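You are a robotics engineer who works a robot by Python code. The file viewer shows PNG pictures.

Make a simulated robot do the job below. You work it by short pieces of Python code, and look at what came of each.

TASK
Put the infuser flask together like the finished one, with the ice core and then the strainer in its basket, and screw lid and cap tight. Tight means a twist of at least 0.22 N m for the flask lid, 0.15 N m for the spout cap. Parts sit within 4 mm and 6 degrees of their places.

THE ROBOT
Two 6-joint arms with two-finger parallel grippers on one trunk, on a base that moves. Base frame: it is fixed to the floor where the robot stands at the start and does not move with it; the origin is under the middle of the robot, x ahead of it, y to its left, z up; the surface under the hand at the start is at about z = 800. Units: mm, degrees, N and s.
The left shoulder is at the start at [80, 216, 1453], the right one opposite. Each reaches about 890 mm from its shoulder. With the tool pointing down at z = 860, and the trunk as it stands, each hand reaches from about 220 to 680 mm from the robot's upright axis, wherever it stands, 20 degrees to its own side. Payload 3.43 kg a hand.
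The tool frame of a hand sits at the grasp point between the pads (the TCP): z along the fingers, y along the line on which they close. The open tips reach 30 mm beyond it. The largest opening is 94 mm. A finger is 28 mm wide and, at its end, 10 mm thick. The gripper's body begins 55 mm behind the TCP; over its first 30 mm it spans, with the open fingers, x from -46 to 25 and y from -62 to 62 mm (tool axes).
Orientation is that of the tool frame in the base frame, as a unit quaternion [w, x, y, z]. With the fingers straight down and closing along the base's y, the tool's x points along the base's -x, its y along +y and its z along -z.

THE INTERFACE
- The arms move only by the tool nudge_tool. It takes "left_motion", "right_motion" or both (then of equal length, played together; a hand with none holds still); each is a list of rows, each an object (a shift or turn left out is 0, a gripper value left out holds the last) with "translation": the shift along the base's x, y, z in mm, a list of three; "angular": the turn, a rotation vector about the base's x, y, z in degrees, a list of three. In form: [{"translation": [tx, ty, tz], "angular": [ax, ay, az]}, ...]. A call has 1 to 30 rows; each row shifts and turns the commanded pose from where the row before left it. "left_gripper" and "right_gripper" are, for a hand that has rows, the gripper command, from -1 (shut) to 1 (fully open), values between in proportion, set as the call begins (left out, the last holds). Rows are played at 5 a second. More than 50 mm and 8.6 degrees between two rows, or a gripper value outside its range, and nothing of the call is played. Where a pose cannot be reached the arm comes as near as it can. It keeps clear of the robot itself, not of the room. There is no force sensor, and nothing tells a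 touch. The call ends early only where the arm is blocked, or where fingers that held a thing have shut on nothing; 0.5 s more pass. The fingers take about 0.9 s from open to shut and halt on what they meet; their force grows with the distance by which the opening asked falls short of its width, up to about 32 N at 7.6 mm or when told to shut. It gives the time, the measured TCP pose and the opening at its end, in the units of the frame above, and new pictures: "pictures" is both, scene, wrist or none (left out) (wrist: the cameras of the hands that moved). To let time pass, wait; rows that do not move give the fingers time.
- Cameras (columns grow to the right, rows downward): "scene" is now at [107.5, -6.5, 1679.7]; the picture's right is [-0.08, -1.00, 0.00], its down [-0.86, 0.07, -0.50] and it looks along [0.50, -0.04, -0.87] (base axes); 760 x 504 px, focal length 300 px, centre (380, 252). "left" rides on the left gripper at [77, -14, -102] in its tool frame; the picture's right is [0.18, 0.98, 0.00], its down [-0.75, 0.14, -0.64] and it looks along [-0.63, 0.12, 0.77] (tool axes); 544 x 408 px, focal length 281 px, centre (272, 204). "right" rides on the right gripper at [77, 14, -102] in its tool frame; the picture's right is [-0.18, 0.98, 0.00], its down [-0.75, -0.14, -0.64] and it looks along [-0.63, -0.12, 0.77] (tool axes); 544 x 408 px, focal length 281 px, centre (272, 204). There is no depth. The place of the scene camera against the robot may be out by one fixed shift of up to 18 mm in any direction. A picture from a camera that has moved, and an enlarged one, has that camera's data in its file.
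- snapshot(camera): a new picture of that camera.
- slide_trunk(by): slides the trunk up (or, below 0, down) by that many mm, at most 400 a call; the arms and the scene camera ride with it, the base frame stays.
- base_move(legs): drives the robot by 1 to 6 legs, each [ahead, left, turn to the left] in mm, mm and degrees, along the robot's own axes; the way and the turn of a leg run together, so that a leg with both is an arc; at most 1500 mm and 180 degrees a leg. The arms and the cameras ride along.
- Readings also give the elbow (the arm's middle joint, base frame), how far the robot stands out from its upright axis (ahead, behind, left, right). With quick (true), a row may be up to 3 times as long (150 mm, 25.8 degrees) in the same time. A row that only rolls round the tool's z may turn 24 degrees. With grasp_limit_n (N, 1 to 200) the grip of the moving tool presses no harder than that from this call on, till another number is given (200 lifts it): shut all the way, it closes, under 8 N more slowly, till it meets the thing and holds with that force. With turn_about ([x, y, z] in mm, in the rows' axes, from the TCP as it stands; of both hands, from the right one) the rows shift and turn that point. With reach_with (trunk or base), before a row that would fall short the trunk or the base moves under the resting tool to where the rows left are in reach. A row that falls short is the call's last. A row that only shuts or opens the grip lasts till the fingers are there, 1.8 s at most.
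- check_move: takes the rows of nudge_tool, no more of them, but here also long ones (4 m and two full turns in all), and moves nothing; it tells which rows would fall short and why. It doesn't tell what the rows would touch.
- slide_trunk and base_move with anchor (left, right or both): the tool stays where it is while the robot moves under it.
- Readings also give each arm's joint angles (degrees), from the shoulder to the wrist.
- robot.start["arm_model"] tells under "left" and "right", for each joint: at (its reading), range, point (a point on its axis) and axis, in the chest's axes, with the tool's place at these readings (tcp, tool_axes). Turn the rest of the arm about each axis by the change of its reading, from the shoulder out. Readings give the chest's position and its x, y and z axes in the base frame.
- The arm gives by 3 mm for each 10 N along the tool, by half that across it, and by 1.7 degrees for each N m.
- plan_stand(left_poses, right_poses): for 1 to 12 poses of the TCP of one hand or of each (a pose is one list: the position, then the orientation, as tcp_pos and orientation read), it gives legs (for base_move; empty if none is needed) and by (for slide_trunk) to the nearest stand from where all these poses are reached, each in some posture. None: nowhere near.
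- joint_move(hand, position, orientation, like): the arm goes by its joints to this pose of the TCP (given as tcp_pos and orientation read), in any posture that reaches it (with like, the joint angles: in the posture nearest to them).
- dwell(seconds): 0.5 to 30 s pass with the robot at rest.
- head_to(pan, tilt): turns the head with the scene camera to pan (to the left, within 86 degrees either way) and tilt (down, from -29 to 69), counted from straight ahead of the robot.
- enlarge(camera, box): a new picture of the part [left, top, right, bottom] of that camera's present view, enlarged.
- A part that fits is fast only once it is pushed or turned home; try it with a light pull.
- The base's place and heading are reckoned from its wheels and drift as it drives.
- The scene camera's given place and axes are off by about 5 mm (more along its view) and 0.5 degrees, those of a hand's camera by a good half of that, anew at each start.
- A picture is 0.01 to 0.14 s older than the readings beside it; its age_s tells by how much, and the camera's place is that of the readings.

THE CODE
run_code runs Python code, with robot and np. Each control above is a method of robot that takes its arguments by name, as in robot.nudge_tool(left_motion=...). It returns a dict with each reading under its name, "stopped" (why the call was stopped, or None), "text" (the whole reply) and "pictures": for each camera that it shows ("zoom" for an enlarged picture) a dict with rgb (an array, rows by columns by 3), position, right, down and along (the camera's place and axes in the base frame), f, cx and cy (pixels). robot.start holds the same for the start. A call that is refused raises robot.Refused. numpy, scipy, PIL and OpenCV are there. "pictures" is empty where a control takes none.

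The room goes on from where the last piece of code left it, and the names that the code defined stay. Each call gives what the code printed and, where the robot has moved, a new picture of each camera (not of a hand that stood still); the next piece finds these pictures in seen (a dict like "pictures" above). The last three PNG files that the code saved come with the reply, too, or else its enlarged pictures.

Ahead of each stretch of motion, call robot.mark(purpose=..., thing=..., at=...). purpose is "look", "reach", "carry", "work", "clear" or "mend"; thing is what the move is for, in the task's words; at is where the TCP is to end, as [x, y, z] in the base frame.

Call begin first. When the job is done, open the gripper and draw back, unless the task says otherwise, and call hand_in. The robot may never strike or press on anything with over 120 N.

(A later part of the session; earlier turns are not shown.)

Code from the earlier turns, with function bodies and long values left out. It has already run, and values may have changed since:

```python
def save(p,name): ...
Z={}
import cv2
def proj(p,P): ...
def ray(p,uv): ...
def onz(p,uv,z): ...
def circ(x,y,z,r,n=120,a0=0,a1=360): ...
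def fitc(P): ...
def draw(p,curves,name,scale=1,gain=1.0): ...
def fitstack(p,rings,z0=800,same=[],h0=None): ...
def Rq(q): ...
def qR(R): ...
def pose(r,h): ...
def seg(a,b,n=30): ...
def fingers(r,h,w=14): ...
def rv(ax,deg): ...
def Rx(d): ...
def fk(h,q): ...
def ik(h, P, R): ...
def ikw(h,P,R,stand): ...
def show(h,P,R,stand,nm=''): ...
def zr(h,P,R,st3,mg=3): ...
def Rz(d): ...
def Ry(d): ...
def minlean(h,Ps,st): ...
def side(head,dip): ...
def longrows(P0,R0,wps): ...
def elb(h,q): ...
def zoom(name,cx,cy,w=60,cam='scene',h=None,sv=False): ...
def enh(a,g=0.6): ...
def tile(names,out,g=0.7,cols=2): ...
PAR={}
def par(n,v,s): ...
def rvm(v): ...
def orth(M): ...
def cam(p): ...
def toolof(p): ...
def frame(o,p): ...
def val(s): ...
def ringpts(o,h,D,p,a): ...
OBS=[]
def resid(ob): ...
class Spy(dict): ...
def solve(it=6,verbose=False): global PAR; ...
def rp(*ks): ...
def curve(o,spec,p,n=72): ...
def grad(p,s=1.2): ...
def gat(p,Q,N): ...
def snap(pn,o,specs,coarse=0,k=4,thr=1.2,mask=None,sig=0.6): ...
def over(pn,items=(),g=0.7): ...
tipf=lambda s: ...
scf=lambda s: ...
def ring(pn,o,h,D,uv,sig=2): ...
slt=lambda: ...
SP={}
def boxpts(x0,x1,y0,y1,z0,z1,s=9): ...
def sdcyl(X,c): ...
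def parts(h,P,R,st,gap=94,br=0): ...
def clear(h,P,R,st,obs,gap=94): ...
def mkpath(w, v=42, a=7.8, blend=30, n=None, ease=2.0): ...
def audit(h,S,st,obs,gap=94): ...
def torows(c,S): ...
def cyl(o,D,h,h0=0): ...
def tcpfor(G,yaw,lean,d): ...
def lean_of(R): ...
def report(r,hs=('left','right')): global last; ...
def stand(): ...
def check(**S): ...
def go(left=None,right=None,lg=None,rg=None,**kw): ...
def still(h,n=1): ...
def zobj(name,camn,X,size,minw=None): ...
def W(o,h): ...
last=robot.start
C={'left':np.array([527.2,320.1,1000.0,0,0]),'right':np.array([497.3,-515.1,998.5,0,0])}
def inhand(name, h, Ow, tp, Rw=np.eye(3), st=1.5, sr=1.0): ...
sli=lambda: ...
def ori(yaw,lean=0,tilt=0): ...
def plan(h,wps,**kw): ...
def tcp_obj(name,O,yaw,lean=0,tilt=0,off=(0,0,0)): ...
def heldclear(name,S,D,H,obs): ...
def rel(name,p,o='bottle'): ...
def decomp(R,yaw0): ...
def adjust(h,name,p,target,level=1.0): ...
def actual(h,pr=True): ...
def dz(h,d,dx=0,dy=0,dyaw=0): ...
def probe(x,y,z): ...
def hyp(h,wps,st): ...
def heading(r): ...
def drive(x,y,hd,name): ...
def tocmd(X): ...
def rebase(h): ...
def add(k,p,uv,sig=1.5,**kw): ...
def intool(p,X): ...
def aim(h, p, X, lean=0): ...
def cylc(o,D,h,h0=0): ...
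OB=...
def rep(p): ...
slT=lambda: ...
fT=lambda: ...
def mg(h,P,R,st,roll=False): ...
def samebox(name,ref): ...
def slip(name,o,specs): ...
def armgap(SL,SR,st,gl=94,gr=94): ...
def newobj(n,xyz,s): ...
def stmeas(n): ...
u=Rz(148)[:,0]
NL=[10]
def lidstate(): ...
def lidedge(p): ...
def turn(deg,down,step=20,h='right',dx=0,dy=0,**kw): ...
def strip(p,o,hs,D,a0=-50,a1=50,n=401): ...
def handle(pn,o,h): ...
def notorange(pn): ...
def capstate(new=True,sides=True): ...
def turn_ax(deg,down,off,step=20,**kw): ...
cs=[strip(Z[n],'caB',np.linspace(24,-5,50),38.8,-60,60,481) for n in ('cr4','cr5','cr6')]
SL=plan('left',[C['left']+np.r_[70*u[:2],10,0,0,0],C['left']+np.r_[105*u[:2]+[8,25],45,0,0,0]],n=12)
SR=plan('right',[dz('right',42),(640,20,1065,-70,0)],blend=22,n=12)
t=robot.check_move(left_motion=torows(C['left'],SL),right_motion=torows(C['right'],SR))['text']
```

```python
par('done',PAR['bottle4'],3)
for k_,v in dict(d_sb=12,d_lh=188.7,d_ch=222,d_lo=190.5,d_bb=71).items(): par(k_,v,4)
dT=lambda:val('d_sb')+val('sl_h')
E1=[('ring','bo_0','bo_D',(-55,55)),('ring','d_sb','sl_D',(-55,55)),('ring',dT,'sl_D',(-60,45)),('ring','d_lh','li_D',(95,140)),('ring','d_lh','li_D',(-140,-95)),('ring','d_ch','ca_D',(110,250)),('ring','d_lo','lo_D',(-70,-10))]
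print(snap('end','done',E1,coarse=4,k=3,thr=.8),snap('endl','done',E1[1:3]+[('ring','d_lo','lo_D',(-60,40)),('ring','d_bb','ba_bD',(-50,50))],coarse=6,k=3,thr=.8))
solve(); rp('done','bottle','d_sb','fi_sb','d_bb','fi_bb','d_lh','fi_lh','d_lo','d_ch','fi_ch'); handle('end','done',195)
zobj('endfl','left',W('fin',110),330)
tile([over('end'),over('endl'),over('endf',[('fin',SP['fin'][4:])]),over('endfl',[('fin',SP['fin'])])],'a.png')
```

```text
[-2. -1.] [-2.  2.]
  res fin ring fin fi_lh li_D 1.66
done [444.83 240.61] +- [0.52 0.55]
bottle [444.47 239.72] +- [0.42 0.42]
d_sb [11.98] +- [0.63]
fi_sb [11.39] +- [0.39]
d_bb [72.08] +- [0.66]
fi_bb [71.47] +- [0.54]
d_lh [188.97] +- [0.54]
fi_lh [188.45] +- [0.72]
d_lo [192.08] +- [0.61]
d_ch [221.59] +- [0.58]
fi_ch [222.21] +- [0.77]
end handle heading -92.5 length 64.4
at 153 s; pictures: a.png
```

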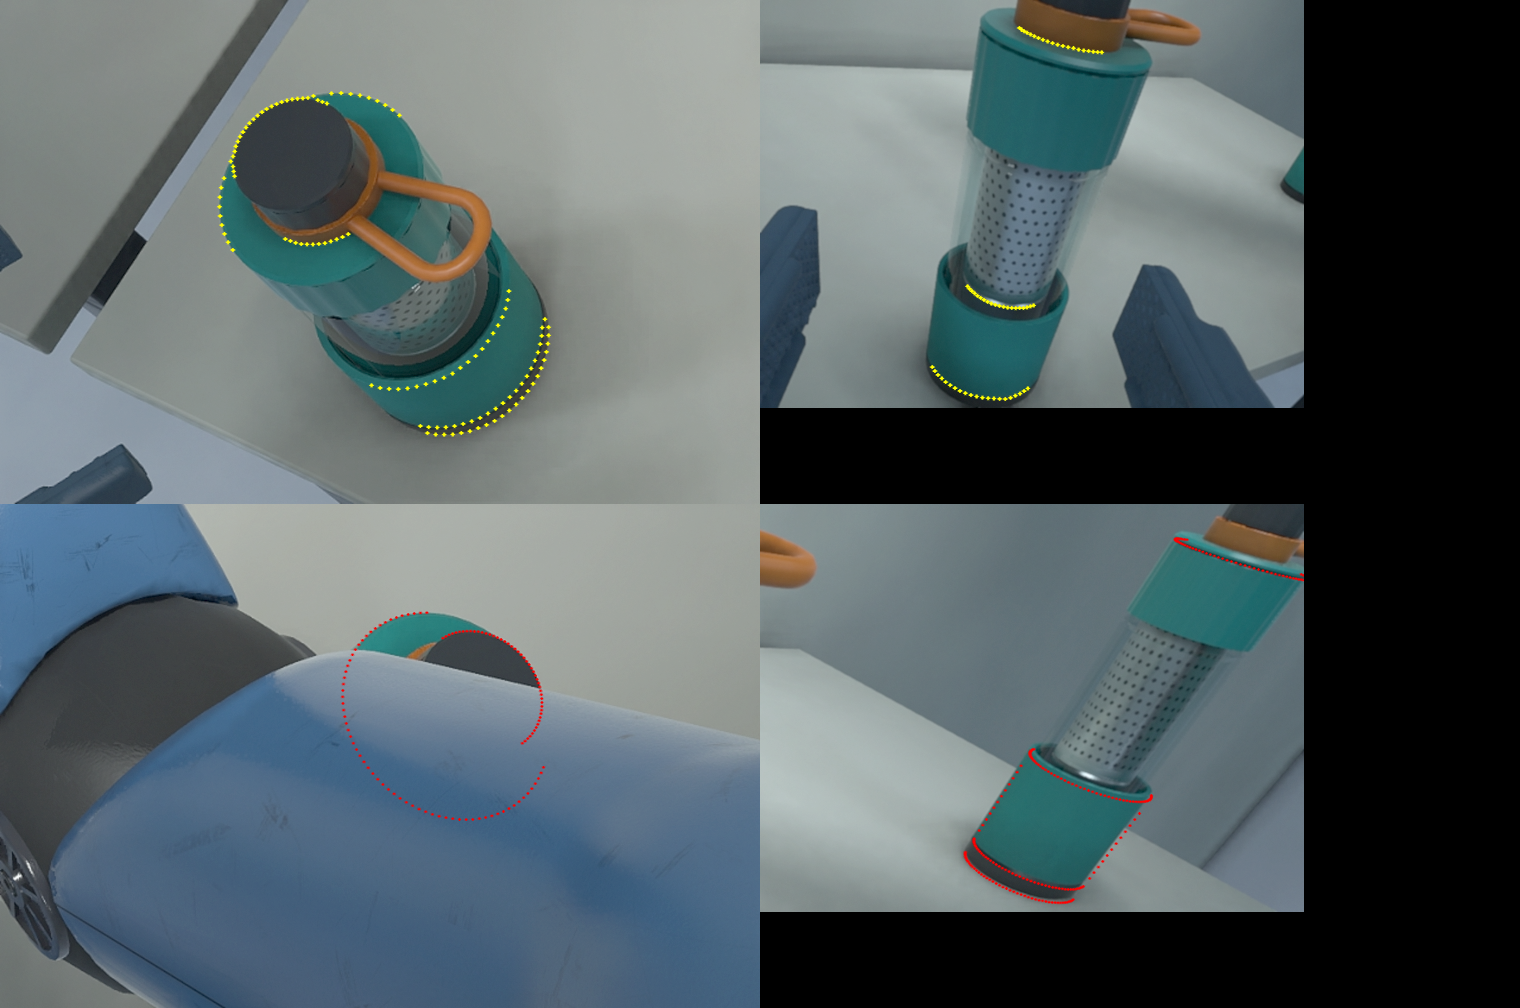

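Request:
hand_in()

```text
Handed in.
```

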